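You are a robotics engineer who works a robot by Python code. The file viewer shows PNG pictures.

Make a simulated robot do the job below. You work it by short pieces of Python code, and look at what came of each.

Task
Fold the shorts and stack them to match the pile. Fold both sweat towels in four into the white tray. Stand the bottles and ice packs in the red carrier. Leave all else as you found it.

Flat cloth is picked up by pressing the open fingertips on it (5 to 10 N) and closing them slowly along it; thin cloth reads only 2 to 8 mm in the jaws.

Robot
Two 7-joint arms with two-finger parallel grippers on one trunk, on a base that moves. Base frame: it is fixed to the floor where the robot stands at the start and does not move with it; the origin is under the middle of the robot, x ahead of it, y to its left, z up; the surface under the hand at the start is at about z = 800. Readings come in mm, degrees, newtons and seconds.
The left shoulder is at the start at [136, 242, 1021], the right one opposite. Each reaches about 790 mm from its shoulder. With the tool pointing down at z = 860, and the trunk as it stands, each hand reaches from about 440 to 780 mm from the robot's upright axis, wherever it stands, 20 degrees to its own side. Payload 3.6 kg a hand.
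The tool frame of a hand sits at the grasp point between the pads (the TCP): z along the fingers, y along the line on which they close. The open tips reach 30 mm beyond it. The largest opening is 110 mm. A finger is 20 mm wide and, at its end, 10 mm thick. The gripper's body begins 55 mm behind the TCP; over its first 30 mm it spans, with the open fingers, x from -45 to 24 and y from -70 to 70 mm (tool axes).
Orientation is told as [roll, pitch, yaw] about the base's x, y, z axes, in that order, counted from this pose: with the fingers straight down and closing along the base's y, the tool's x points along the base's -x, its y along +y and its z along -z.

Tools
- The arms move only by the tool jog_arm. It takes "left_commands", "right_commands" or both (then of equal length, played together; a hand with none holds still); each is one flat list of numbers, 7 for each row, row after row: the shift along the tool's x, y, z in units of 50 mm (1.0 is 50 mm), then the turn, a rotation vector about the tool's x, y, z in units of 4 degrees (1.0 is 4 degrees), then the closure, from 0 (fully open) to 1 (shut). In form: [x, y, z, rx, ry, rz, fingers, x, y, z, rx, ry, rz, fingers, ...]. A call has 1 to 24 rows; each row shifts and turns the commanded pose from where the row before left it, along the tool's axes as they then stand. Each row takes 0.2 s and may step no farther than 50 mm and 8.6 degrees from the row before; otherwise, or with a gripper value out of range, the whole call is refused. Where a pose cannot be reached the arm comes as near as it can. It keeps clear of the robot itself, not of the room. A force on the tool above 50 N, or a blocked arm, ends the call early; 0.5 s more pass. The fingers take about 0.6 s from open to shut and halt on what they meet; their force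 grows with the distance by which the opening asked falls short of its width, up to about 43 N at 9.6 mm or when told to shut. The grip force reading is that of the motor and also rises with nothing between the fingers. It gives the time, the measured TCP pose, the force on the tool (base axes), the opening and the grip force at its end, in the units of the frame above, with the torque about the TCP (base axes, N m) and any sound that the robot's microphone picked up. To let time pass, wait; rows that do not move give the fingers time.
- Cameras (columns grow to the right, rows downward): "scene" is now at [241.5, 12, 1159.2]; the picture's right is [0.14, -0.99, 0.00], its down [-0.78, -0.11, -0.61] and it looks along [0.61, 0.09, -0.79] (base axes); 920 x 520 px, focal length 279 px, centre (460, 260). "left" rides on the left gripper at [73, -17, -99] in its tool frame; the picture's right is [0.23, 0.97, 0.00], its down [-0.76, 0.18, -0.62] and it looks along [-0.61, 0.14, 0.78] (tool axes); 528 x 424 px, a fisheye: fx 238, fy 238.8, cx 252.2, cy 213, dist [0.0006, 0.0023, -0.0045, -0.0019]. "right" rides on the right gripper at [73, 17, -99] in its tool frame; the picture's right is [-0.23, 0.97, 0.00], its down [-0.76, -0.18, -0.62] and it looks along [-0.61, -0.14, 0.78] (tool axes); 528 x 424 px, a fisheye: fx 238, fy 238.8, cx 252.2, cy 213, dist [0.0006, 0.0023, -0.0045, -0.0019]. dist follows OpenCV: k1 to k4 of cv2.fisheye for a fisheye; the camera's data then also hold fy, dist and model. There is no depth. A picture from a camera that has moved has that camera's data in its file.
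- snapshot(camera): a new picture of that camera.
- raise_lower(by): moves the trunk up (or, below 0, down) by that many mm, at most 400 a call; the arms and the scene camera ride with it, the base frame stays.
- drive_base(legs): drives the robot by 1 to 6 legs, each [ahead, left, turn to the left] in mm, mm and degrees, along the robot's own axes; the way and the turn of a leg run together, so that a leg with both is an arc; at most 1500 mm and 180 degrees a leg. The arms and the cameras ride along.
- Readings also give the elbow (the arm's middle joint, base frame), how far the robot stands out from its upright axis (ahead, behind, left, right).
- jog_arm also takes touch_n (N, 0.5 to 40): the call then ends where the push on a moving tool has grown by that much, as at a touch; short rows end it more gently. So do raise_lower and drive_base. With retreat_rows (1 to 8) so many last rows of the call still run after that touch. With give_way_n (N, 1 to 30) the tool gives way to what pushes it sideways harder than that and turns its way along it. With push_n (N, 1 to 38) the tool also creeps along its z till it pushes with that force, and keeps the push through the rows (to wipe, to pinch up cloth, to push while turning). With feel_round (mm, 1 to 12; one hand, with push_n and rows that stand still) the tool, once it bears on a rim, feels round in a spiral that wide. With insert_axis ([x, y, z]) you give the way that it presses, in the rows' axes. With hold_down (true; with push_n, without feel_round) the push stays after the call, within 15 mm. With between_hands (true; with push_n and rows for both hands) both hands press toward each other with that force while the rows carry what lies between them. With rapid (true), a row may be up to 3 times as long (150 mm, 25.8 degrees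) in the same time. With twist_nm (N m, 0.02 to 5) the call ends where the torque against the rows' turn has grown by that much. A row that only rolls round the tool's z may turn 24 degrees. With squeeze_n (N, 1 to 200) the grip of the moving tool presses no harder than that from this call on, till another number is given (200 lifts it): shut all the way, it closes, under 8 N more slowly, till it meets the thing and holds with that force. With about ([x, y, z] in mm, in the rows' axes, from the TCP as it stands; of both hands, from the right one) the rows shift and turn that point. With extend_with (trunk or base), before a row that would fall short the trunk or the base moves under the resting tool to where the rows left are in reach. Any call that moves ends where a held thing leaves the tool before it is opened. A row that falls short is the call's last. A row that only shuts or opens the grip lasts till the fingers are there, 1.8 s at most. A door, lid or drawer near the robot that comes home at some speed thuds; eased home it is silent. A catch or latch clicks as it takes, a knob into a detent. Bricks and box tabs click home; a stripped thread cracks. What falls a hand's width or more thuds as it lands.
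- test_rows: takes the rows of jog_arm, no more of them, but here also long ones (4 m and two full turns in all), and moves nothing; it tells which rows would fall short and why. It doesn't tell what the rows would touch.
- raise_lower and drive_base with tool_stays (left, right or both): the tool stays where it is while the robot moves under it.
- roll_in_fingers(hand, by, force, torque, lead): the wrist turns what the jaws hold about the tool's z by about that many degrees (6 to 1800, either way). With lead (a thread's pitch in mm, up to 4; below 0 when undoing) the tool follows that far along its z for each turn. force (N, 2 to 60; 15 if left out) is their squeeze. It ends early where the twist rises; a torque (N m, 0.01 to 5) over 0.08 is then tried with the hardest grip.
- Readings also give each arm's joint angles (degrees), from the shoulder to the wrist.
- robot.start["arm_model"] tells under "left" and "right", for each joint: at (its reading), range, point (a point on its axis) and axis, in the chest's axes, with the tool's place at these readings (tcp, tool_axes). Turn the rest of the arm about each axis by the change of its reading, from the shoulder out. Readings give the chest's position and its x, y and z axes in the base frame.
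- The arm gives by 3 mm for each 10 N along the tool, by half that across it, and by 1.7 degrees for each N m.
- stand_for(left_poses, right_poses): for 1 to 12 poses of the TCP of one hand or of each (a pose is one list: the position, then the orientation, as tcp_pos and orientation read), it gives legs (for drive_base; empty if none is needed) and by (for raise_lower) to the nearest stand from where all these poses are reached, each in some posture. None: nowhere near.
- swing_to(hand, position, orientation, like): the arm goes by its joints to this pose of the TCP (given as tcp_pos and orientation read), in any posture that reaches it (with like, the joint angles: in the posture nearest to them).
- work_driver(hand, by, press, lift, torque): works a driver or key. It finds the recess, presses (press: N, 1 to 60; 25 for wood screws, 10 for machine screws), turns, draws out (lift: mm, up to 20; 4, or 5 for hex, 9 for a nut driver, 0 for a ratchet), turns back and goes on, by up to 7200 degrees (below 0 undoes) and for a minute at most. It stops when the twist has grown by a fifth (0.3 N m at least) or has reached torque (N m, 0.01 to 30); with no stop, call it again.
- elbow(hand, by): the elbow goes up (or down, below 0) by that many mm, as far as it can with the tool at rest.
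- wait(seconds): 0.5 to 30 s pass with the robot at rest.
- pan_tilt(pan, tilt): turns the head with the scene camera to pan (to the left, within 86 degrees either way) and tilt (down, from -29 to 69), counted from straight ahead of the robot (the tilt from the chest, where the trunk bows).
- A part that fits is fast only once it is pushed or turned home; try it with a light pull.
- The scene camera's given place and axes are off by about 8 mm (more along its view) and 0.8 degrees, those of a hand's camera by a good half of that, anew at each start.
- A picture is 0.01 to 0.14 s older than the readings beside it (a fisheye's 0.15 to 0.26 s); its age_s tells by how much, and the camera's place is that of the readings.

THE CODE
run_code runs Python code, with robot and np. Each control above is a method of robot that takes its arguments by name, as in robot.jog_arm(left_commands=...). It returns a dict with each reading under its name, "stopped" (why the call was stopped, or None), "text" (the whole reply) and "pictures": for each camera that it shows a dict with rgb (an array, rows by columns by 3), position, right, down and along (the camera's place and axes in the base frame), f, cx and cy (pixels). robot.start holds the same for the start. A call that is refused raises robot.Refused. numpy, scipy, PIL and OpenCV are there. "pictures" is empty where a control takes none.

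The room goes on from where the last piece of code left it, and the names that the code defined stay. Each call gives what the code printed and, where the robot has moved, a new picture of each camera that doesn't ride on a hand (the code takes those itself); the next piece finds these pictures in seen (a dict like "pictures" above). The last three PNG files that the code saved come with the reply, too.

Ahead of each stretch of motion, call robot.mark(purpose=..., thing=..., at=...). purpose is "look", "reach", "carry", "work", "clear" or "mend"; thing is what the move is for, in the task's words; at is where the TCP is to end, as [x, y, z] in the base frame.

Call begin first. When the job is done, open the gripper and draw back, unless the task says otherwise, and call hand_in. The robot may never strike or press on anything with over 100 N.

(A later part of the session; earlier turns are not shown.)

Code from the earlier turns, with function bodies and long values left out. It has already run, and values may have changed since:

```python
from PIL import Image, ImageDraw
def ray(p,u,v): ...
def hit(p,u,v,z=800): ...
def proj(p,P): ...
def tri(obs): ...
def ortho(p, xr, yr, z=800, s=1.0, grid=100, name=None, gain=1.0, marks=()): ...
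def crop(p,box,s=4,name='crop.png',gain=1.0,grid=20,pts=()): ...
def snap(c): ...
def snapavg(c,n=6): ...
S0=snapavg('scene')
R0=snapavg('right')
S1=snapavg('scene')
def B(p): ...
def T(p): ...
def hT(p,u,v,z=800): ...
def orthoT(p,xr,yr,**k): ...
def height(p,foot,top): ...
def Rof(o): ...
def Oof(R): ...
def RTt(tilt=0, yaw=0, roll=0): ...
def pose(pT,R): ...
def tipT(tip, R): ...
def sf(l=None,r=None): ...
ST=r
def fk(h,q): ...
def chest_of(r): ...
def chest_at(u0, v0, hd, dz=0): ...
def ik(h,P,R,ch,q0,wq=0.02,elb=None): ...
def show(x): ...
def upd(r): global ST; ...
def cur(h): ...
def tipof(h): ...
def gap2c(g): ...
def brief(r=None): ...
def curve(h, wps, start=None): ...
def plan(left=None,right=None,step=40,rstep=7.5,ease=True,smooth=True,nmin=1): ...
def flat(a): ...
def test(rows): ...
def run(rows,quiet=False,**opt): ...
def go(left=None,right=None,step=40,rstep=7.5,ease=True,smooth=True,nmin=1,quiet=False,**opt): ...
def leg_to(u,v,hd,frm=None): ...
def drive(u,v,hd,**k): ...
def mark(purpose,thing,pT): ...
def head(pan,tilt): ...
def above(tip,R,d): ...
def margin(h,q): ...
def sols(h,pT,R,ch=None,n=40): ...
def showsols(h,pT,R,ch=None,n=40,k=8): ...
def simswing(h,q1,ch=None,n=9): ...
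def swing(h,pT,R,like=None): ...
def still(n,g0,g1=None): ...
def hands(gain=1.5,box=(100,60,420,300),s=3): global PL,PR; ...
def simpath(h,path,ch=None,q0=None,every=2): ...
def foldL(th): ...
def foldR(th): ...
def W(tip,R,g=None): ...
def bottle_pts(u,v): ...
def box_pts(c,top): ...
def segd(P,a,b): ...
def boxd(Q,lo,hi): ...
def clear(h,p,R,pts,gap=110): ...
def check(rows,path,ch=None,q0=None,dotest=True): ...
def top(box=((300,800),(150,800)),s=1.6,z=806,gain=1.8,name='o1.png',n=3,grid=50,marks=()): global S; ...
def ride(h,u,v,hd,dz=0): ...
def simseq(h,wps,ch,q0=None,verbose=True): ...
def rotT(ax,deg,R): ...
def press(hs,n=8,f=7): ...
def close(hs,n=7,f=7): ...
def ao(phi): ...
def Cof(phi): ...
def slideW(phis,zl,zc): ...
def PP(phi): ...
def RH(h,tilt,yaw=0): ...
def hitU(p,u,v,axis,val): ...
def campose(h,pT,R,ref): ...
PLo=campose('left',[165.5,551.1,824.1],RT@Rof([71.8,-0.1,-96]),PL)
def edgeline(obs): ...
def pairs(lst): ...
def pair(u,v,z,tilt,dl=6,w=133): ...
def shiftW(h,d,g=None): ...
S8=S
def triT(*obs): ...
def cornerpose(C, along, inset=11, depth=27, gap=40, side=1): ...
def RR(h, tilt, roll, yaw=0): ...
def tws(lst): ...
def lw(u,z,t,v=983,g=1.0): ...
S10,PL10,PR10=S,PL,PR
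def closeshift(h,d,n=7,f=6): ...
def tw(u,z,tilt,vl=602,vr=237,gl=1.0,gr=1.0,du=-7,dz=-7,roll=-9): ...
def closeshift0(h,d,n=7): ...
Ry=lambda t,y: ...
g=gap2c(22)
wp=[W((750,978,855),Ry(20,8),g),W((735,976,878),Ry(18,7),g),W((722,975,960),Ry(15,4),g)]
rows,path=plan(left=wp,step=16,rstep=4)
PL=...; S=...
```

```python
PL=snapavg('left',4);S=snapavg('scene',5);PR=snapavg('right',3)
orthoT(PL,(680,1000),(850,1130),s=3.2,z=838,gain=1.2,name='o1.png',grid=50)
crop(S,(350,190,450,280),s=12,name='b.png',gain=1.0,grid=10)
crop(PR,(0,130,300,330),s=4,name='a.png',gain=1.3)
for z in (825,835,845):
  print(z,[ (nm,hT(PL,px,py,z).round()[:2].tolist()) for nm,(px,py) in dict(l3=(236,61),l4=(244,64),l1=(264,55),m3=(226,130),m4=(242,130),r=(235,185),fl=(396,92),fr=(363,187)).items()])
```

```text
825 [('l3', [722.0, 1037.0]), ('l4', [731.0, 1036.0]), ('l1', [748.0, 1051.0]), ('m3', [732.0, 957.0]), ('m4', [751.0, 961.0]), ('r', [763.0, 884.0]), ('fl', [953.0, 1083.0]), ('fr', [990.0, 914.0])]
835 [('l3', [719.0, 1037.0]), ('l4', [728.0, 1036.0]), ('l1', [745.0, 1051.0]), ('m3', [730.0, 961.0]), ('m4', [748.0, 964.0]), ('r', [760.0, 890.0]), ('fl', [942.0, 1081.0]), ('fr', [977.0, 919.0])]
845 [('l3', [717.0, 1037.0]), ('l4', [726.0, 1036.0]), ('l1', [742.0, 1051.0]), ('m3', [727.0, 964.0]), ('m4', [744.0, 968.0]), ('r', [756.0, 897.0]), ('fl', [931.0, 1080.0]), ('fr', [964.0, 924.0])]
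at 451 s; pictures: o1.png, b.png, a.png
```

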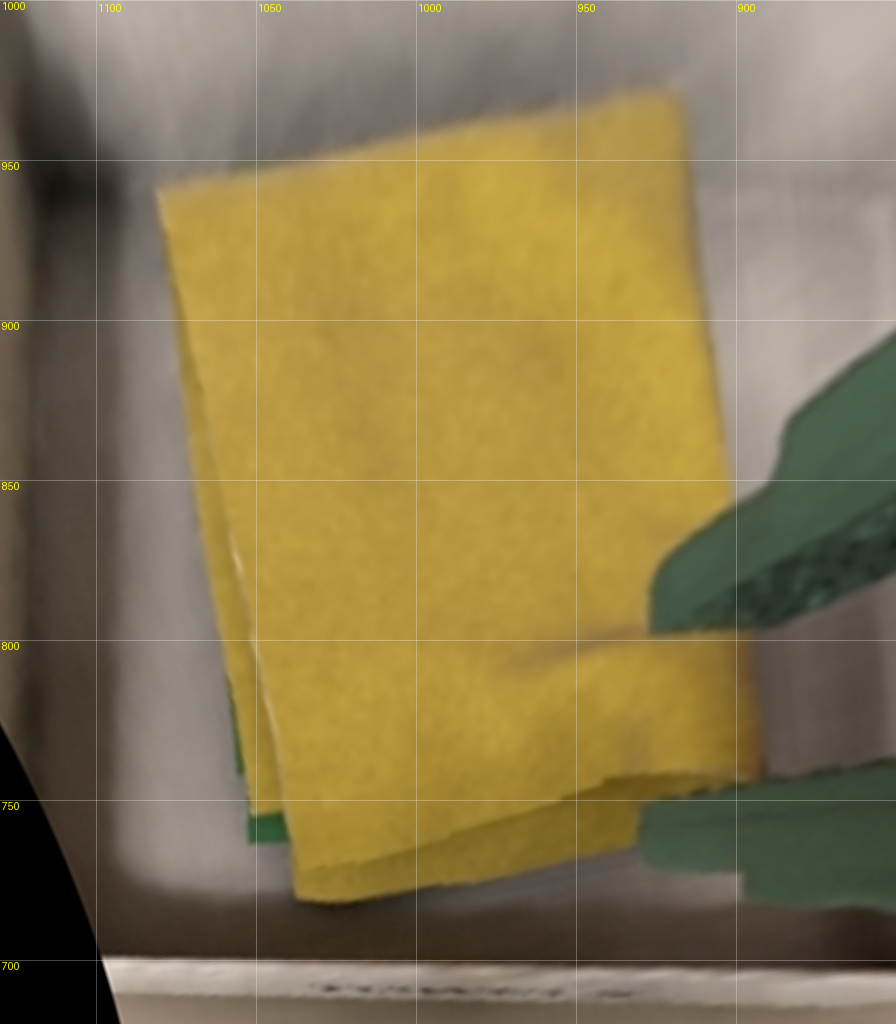

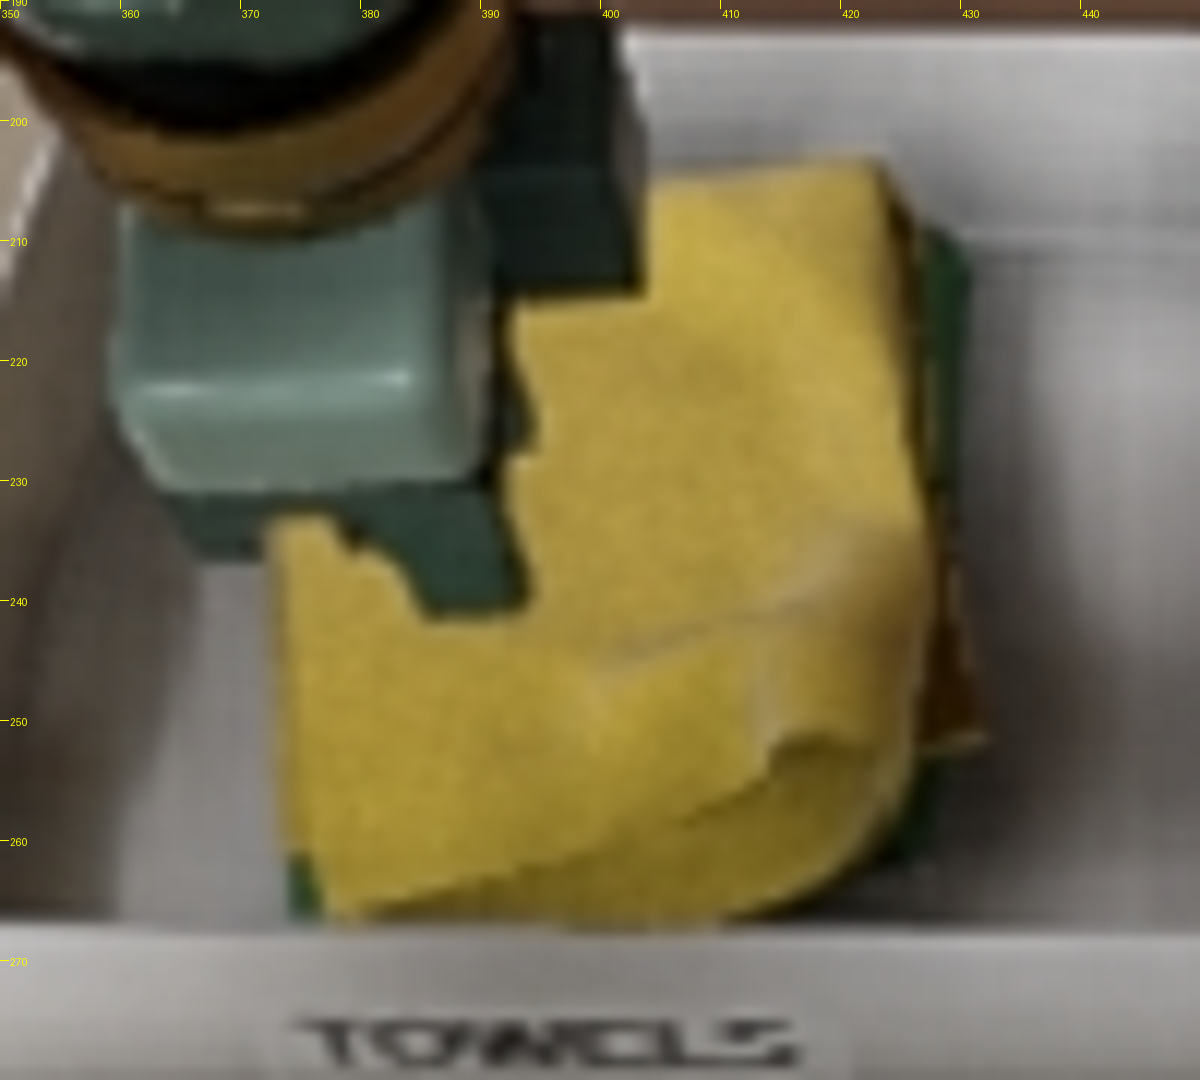

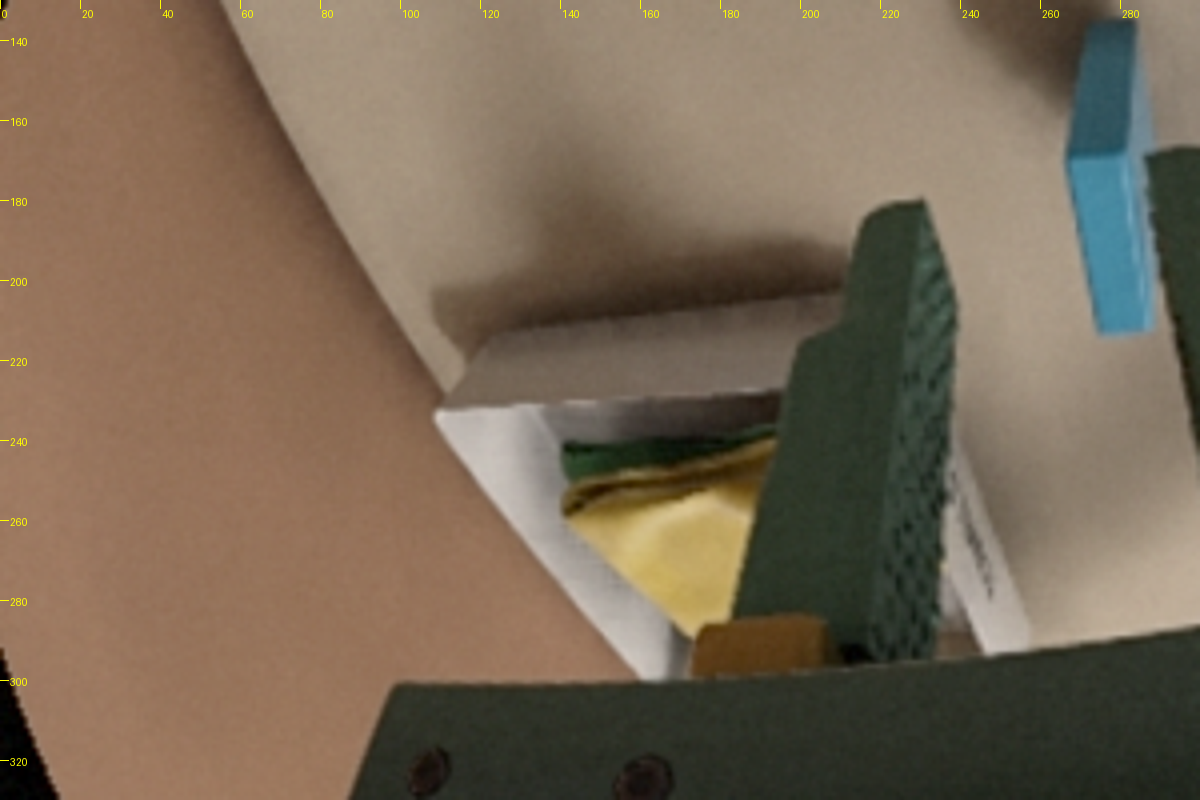

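```python
cands=[]
def scan(n,o,d=0):
    if isinstance(o,dict):
        if 'rgb' in o and 'position' in o:
            try:
                px=proj(o,B([800,-410,845]));dist=np.linalg.norm(B([800,-410,845])-np.array(o['position']))
                fw=np.dot(B([800,-410,845])-np.array(o['position']),o['along'])
                h,w=o['rgb'].shape[:2]
                if fw>0 and 0<px[0]<w and 0<px[1]<h: cands.append((round(dist),n,np.round(px).tolist(),T(o['position']).round().tolist(),w))
            except Exception as e: pass
        elif d<2:
            for k,v in o.items(): scan(n+'['+repr(k)+']',v,d+1)
for n,o in list(globals().items()):
    if not n.startswith('_'): scan(n,o)
scan('robot.start',robot.start)
for c in sorted(cands): print(c)
print(ST['text'][-900:])
```

```text
(459, 'PR10', [82.0, 4.0], [526.0, -221.0, 1160.0], 528)
(608, 'PL11', [206.0, 340.0], [754.0, 160.0, 1050.0], 528)
(705, 'R0', [89.0, 276.0], [337.0, 26.0, 1151.0], 528)
(705, "robot.start['pictures']['right']", [89.0, 276.0], [337.0, 26.0, 1151.0], 528)
(709, 'PL10', [232.0, 331.0], [666.0, 233.0, 1110.0], 528)
(729, 'S8', [541.0, 225.0], [301.0, -213.0, 1339.0], 920)
(768, 'S1', [454.0, 218.0], [234.0, -18.0, 1186.0], 920)
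(808, 'S0', [861.0, 212.0], [231.0, 70.0, 1159.0], 920)
(808, "robot.start['pictures']['scene']", [861.0, 212.0], [231.0, 70.0, 1159.0], 920)
(825, 'PL9', [299.0, 336.0], [452.0, 290.0, 1110.0], 528)
(858, 'S10', [620.0, 244.0], [306.0, 13.0, 1404.0], 920)
(885, 'S3', [750.0, 96.0], [156.0, 39.0, 1253.0], 920)
(911, 'S9', [673.0, 215.0], [261.0, 133.0, 1339.0], 920)
(1272, 'PLo', [259.0, 268.0], [74.0, 635.0, 839.0], 528)
(1481, 'PL', [187.0, 384.0], [666.0, 1045.0, 1081.0], 528)
(1528, 'S7', [662.0, 208.0], [-139.0, 469.0, 1668.0], 920)
ion: [15.3, 0.0, -99.9]
left_wrist_force: [-0.2, -0.5, 0.0]
left_wrist_torque: [0.07, -0.03, 0.0]
left_finger_gap: 22.3
left_grasp_force: 0.1
left_joint angles: [70.9, 28.9, -70.2, 92.3, 91.1, -110.2, 7.0]
left_elbow: [765.1, 1047.1, 1144.9]
right_tcp_pos: [700.1, 515.7, 1057.5]
right_orientation: [-7.7, 0.1, 75.8]
right_wrist_force: [-0.4, 0.2, 0.3]
right_wrist_torque: [-0.01, -0.05, -0.02]
right_finger_gap: 30.1
right_grasp_force: 0.0
right_joint angles: [87.7, 45.4, -83.2, 128.6, 116.9, -114.6, 30.4]
right_elbow: [543.9, 265.1, 1225.9]
left joints allow a turn about the tool's z of: [170.0, -160.0]
trunk travel left (down, up): [-369.0, 394.0]
robot x, y, heading: [367.2, 768.3, -13.9]
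stands out: [580.0, 300.0, 440.0, 510.0]
chest position: [400.7, 757.4, 1255.7]
chest axes: [[0.9666, -0.2386, -0.0932], [0.2397, 0.9709, 0.0001], [0.0904, -0.0224, 0.9956]]
head pan, tilt: [-0.1, 52.0]
at 451 s; pictures: none, as the robot has not moved
```

```python
a=crop(S8,(480,140,640,280),s=6,name=None,gain=1.3,grid=10)
b=crop(S1,(390,120,550,260),s=6,name=None,gain=1.3,grid=10)
I=Image.new('RGB',(a.width*2,a.height));I.paste(a,(0,0));I.paste(b,(a.width,0));I.save('a.png')
crop(S8,(0,0,920,520),s=1.6,name='b.png',gain=1.3,grid=40)
a=crop(S0,(760,90,920,270),s=5,name=None,gain=1.3,grid=10)
b=crop(S10,(550,150,710,330),s=5,name=None,gain=1.3,grid=10)
c=crop(R0,(20,200,180,380),s=5,name=None,gain=1.3,grid=10)
I=Image.new('RGB',(a.width*3,a.height));I.paste(a,(0,0));I.paste(b,(a.width,0));I.paste(c,(2*a.width,0));I.save('c.png')
```

```text
at 451 s; pictures: a.png, b.png
```

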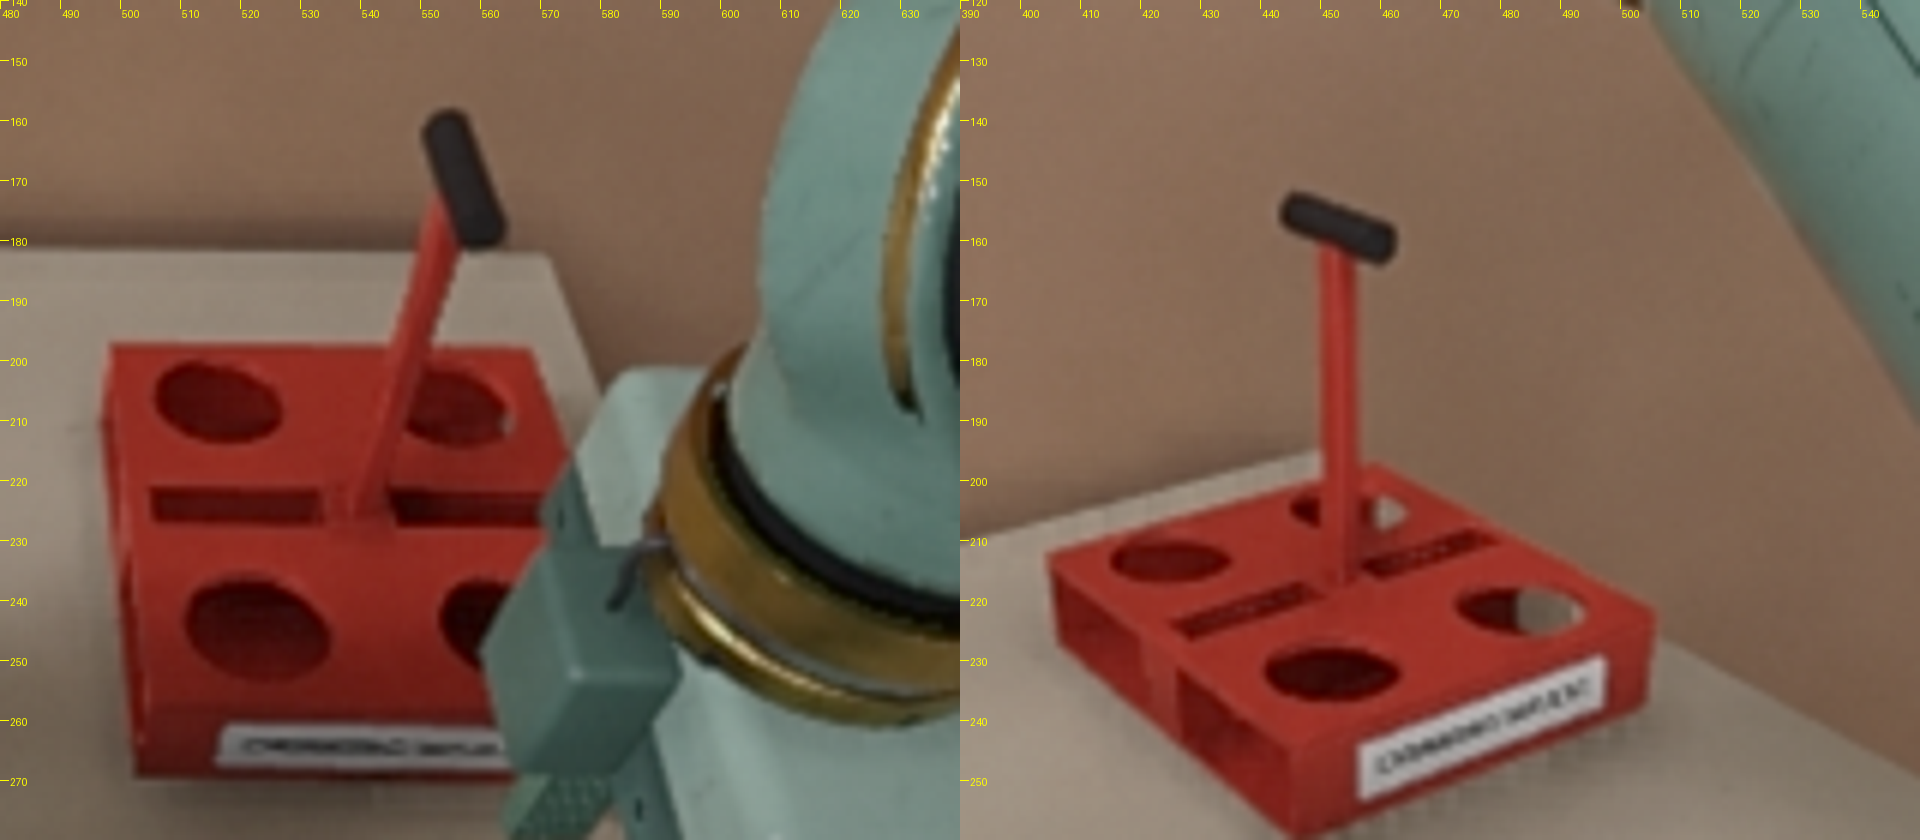

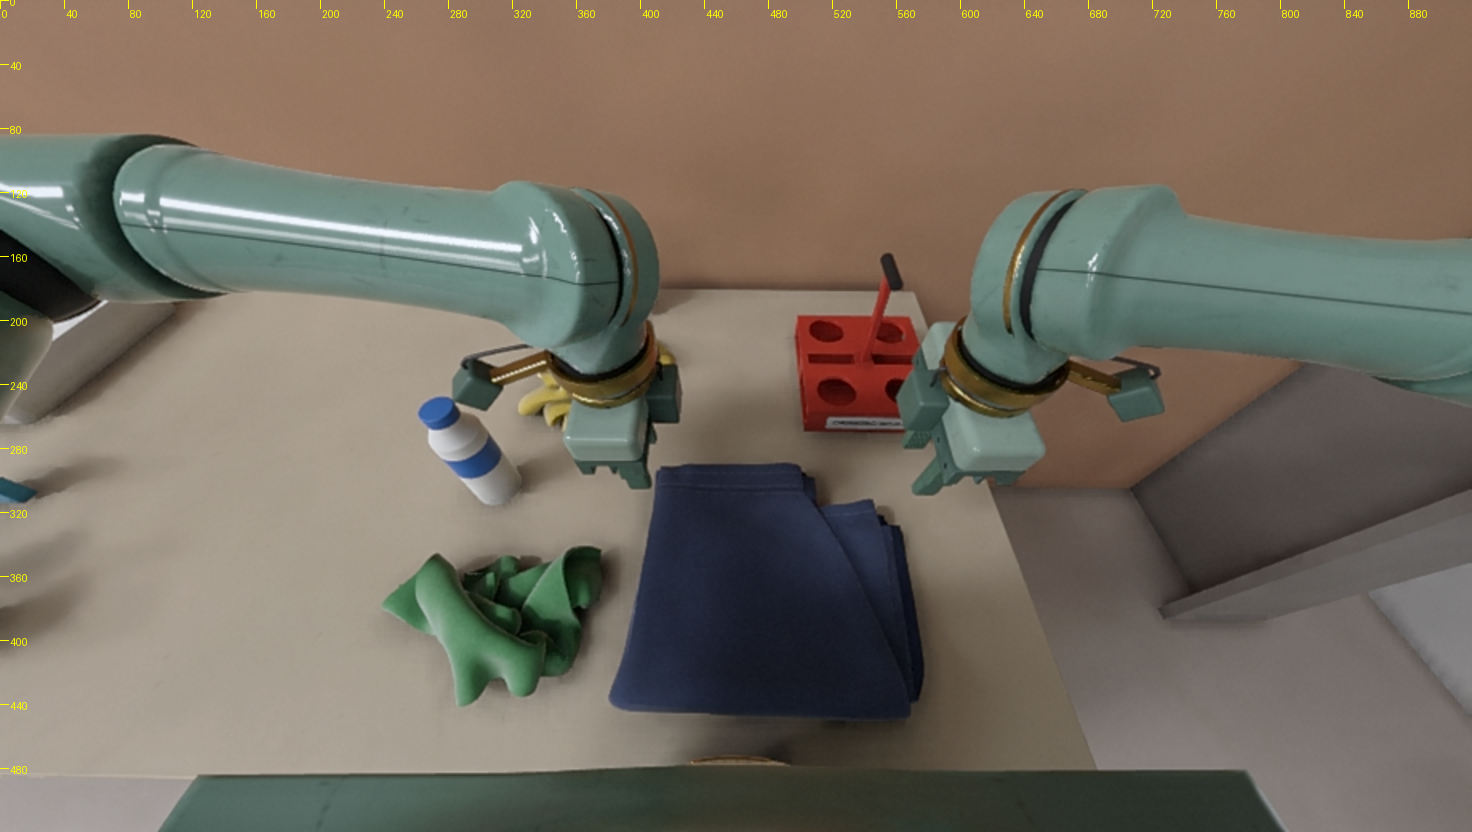

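```python
for px in [(707,305),(725,382),(790,387),(855,372)]: print('wall',hT(S8,*px,0).round())
def t2(nm,a,b):
    X,e=tri([(S8,*a),(S1,*b)]);print(nm,T(X).round(1),np.round(e,1).tolist());return T(X)
t2('FL corner',(498.3,197),(404.3,212.3));t2('FR corner',(568.3,198),(459,197));t2('NL corner',(504,258),(445.5,243.5))
t2('hFL',(516.3,207),(425,213.3));t2('hNL',(523,245),(452,232.2));t2('hFR',(555,207.5),(454.8,205))
t2('handle far',(554,162),(446,155));t2('handle near',(560.3,178),(460,160.5))
t2('slotL fl',(505,221),(424.7,223.5));t2('slotL nr',(533.7,226.8),(452,219))
for z in (848,852,856):
  print(z)
  for nm,p in dict(FL=(498.3,197),FR=(568.3,198),NL=(504,258),hFL=(516.3,207),hFLl=(505.6,206),hFLr=(527,209),hNL=(523,245),hNLl=(511,243),hNLr=(535,247),hNLt=(521,236.5),hNLb=(525,253.5),sL1=(505,221),sL2=(505.3,226.7),sL3=(533,221.3),sL4=(533.8,227),sR1=(544.5,221.5),sR2=(546,227.4)).items(): print('  ',nm,hT(S8,*p,z).round()[:2],end='')
  print()
orthoT(S1,(660,940),(-550,-270),s=3.2,z=852,gain=1.3,name='o1.png',grid=50)
orthoT(S8,(660,940),(-550,-270),s=3.2,z=852,gain=1.3,name='o2.png',grid=50)
```

```text
wall [ 1051. -1544.     0.]
wall [  655. -1414.     0.]
wall [  637. -1694.     0.]
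wall [  705. -2043.     0.]
FL corner [ 898.1 -311.   852.1] [[-0.0, -0.0], [0.0, 0.0]]
FR corner [ 897.5 -498.6  851.5] [[-0.2, -0.3], [0.3, 0.2]]
NL corner [ 683.9 -306.3  858.5] [[-0.2, -0.3], [0.3, 0.2]]
hFL [ 859.6 -354.8  851.4] [[-0.1, -0.1], [0.1, 0.1]]
hNL [ 729.1 -355.3  850.7] [[-0.2, -0.3], [0.3, 0.2]]
hFR [ 861.4 -456.6  848.9] [[-0.1, -0.1], [0.1, 0.1]]
handle far [ 822.  -404.4 1007. ] [[-0.1, -0.1], [0.1, 0.1]]
handle near [ 768.1 -406.7 1005.8] [[0.1, 0.1], [-0.1, -0.1]]
slotL fl [ 802.6 -320.3  855. ] [[0.1, 0.1], [-0.1, -0.1]]
slotL nr [ 778.6 -387.4  858.2] [[0.4, 0.5], [-0.5, -0.3]]
848
   FL [ 903. -312.]   FR [ 901. -501.]   NL [ 692. -309.]   hFL [ 863. -356.]   hFLl [ 867. -328.]   hFLr [ 855. -383.]   hNL [ 731. -356.]   hNLl [ 737. -329.]   hNLr [ 725. -383.]   hNLt [ 758. -355.]   hNLb [ 705. -358.]   sL1 [ 810. -322.]   sL2 [ 790. -321.]   sL3 [ 810. -392.]   sL4 [ 790. -391.]   sR1 [ 809. -420.]   sR2 [ 789. -420.]
852
   FL [ 898. -311.]   FR [ 896. -499.]   NL [ 688. -308.]   hFL [ 858. -355.]   hFLl [ 862. -327.]   hFLr [ 851. -382.]   hNL [ 727. -355.]   hNLl [ 733. -328.]   hNLr [ 721. -382.]   hNLt [ 754. -354.]   hNLb [ 702. -356.]   sL1 [ 806. -321.]   sL2 [ 786. -320.]   sL3 [ 806. -390.]   sL4 [ 786. -389.]   sR1 [ 805. -419.]   sR2 [ 785. -419.]
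856
   FL [ 893. -310.]   FR [ 891. -496.]   NL [ 685. -307.]   hFL [ 854. -354.]   hFLl [ 857. -326.]   hFLr [ 846. -380.]   hNL [ 724. -354.]   hNLl [ 730. -327.]   hNLr [ 718. -381.]   hNLt [ 750. -353.]   hNLb [ 698. -355.]   sL1 [ 802. -320.]   sL2 [ 782. -319.]   sL3 [ 801. -389.]   sL4 [ 782. -388.]   sR1 [ 801. -417.]   sR2 [ 781. -417.]
at 451 s; pictures: o1.png, o2.png
```

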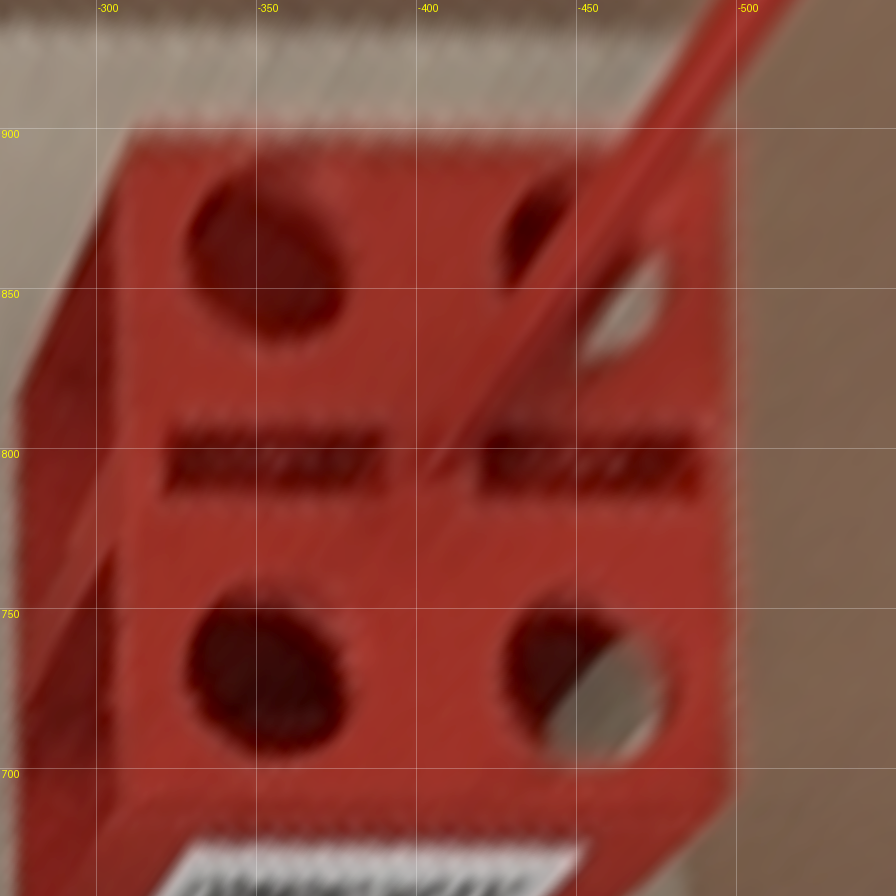

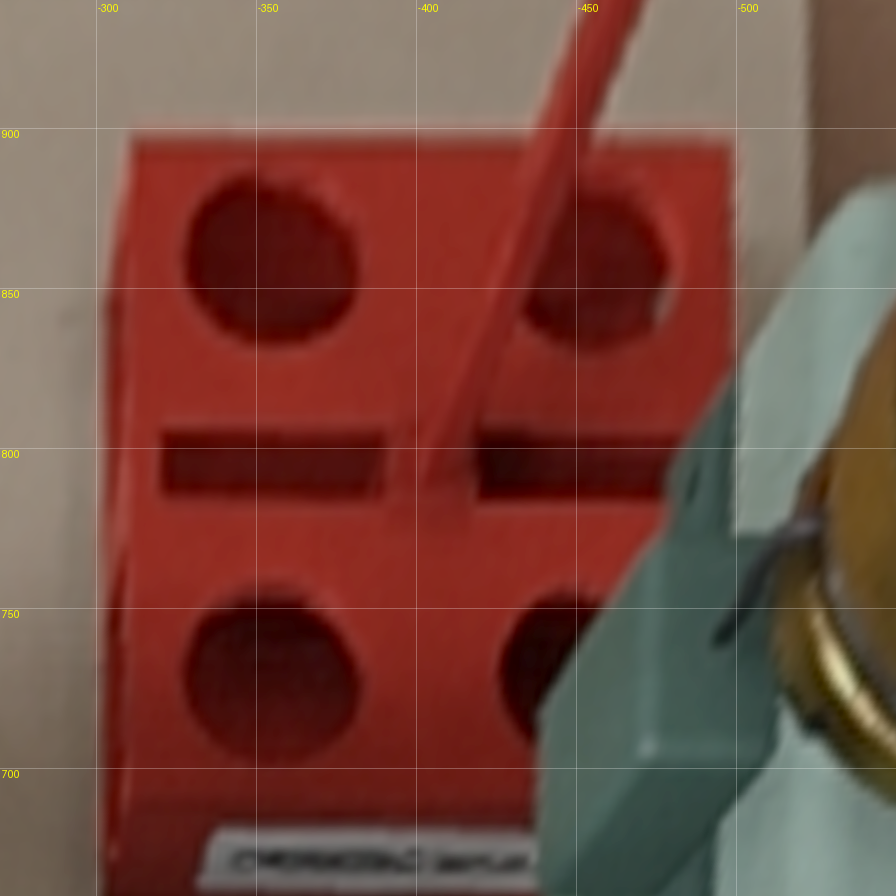

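```python
print(T(S['position']).round(), T(S8['position']).round(), T(S8['along']).round(2), T(S['along']).round(2))
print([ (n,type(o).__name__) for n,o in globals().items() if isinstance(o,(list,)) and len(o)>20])
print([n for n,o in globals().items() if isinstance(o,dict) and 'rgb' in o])
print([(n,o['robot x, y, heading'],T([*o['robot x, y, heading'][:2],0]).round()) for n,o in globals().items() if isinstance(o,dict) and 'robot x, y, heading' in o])
print(robot.start['stands out'] if 'stands out' in robot.start else robot.start.keys())
crop(PLo,(0,0,528,424),s=2.5,name='a.png',gain=1.6)
crop(S,(420,280,630,460),s=7,name='b.png',gain=1.2,grid=10)
```

```text
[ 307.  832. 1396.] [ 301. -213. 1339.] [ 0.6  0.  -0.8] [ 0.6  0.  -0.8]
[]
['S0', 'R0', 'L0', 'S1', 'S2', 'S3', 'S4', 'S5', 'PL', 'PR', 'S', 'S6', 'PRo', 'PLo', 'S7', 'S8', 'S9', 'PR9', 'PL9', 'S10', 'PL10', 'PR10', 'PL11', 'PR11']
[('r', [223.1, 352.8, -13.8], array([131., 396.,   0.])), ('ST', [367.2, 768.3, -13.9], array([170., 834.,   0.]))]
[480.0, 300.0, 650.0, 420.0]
at 451 s; pictures: a.png, b.png
```

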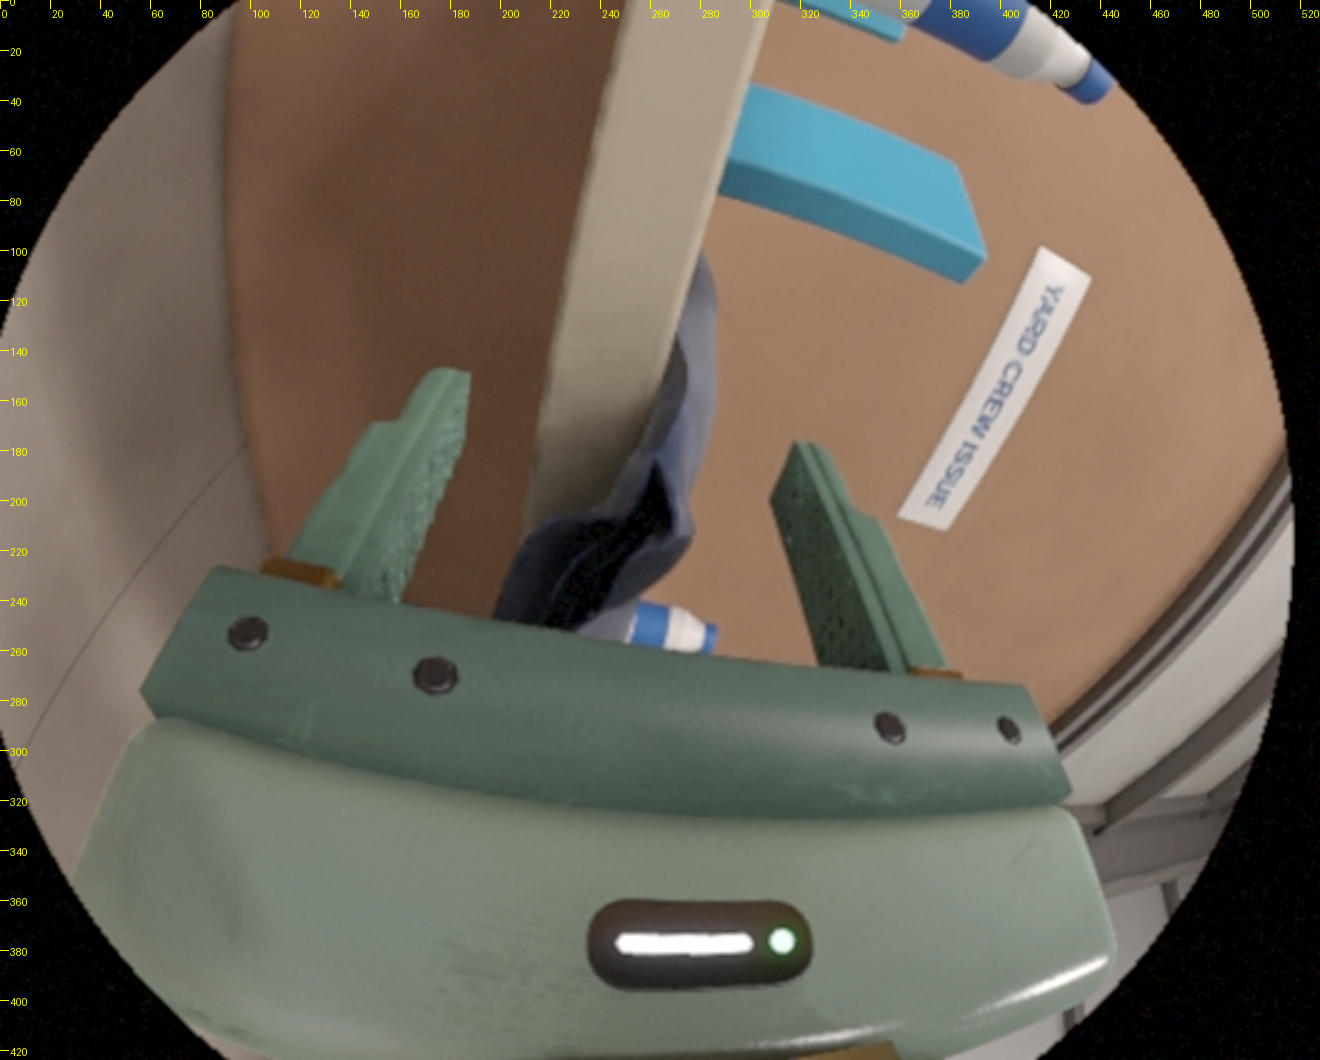

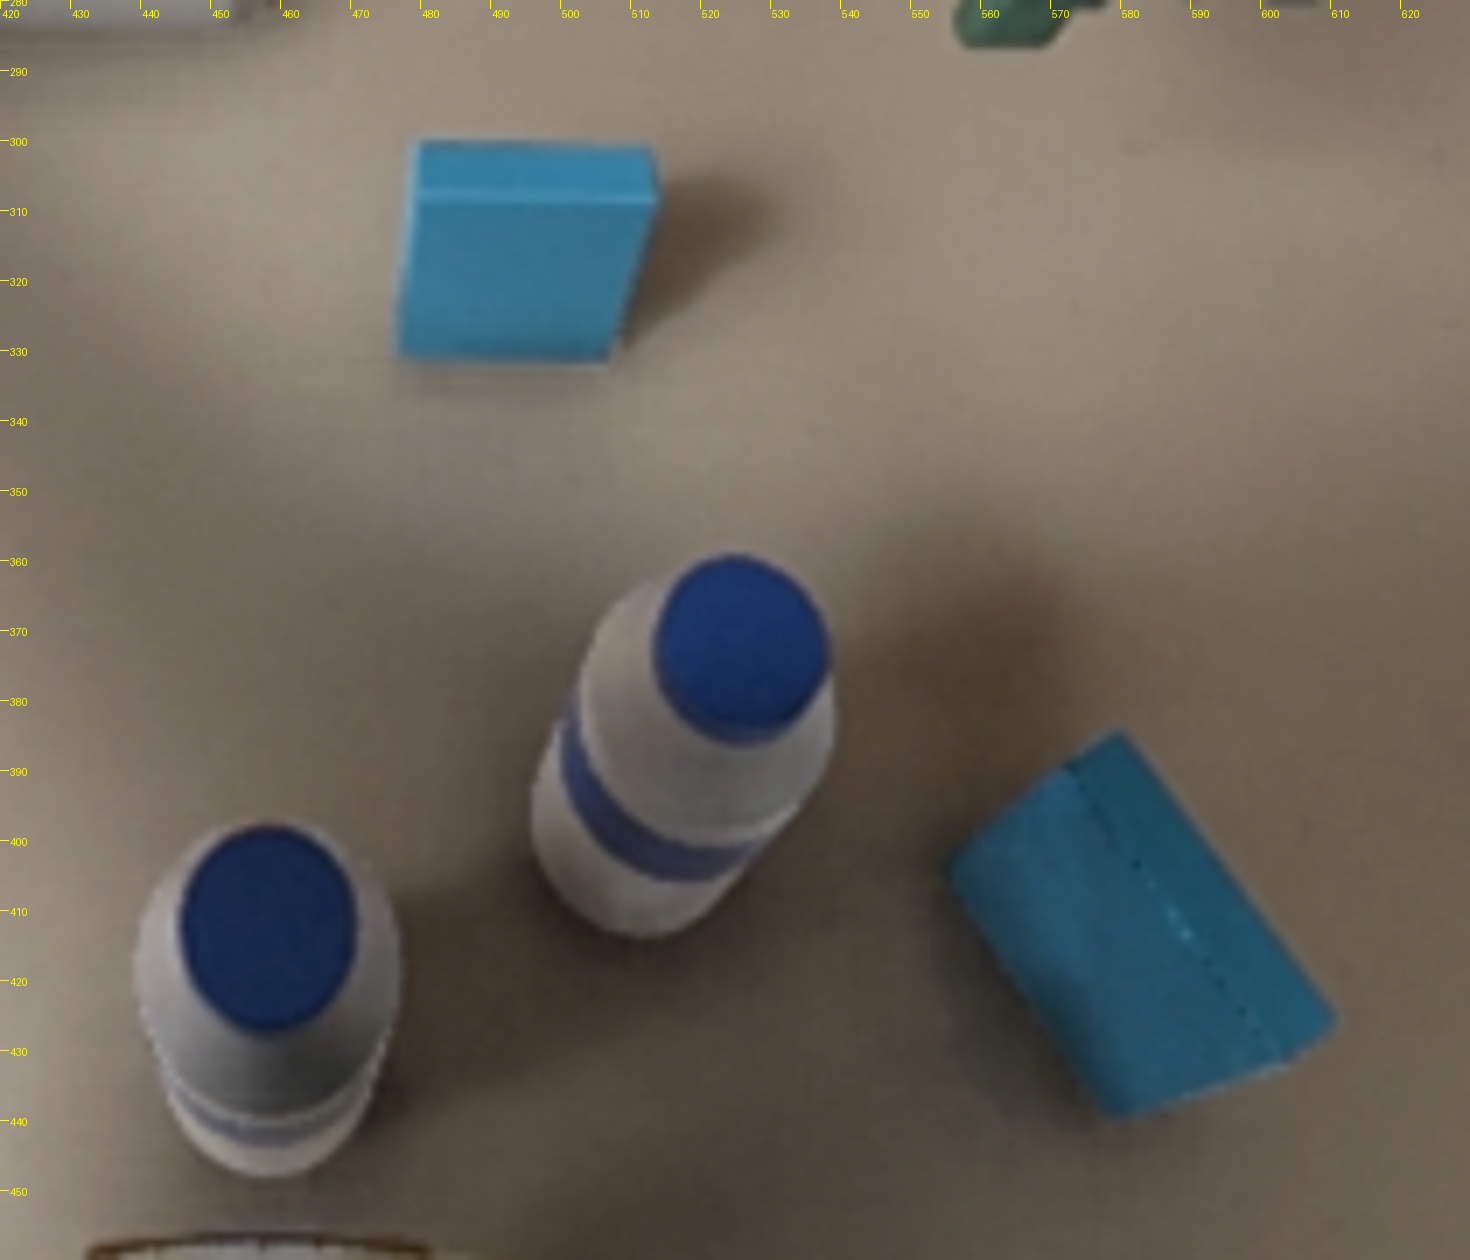

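```python
ims=[]
for n in ['S2','S3','S4','S5','S6','S7']:
    p=globals()[n];print(n,T(p['position']).round(),T(p['along']).round(2));ims.append(crop(p,(0,0,920,520),s=0.9,name=None,gain=1.5,grid=100))
w,h=ims[0].size;I=Image.new('RGB',(2*w,3*h))
for i,a in enumerate(ims): I.paste(a,((i%2)*w,(i//2)*h))
I.save('a.png')
ims=[]
for n in ['R0','L0','PRo','PR9','PL9','PR11']:
    p=globals()[n];print(n,T(p['position']).round(),T(p['along']).round(2));ims.append(crop(p,(0,0,528,424),s=1.2,name=None,gain=1.5,grid=100))
w,h=ims[0].size;I=Image.new('RGB',(3*w,2*h))
for i,a in enumerate(ims): I.paste(a,((i%3)*w,(i//3)*h))
I.save('b.png')
```

```text
S2 [ 213.  122. 1198.] [ 0.5  0.7 -0.5]
S3 [ 156.   39. 1253.] [ 0.3  0.1 -0.9]
S4 [ 365.  427. 1345.] [ 1.   0.2 -0.2]
S5 [ 344.  423. 1274.] [ 0.6  0.1 -0.8]
S6 [ 344.  423. 1275.] [ 0.6  0.1 -0.8]
S7 [-139.  469. 1668.] [ 0.6  0.  -0.8]
R0 [ 337.   26. 1151.] [ 0.6  0.  -0.8]
L0 [  30.  589. 1113.] [ 0.6  0.3 -0.8]
PRo [ 75. 313. 839.] [ 0.7  0.7 -0.1]
PR9 [ 443. -107. 1111.] [ 0.2  0.6 -0.8]
PL9 [ 452.  290. 1110.] [ 0.2 -0.6 -0.8]
PR11 [ 779. -181. 1065.] [ 0.3  0.6 -0.7]
at 451 s; pictures: a.png, b.png
```

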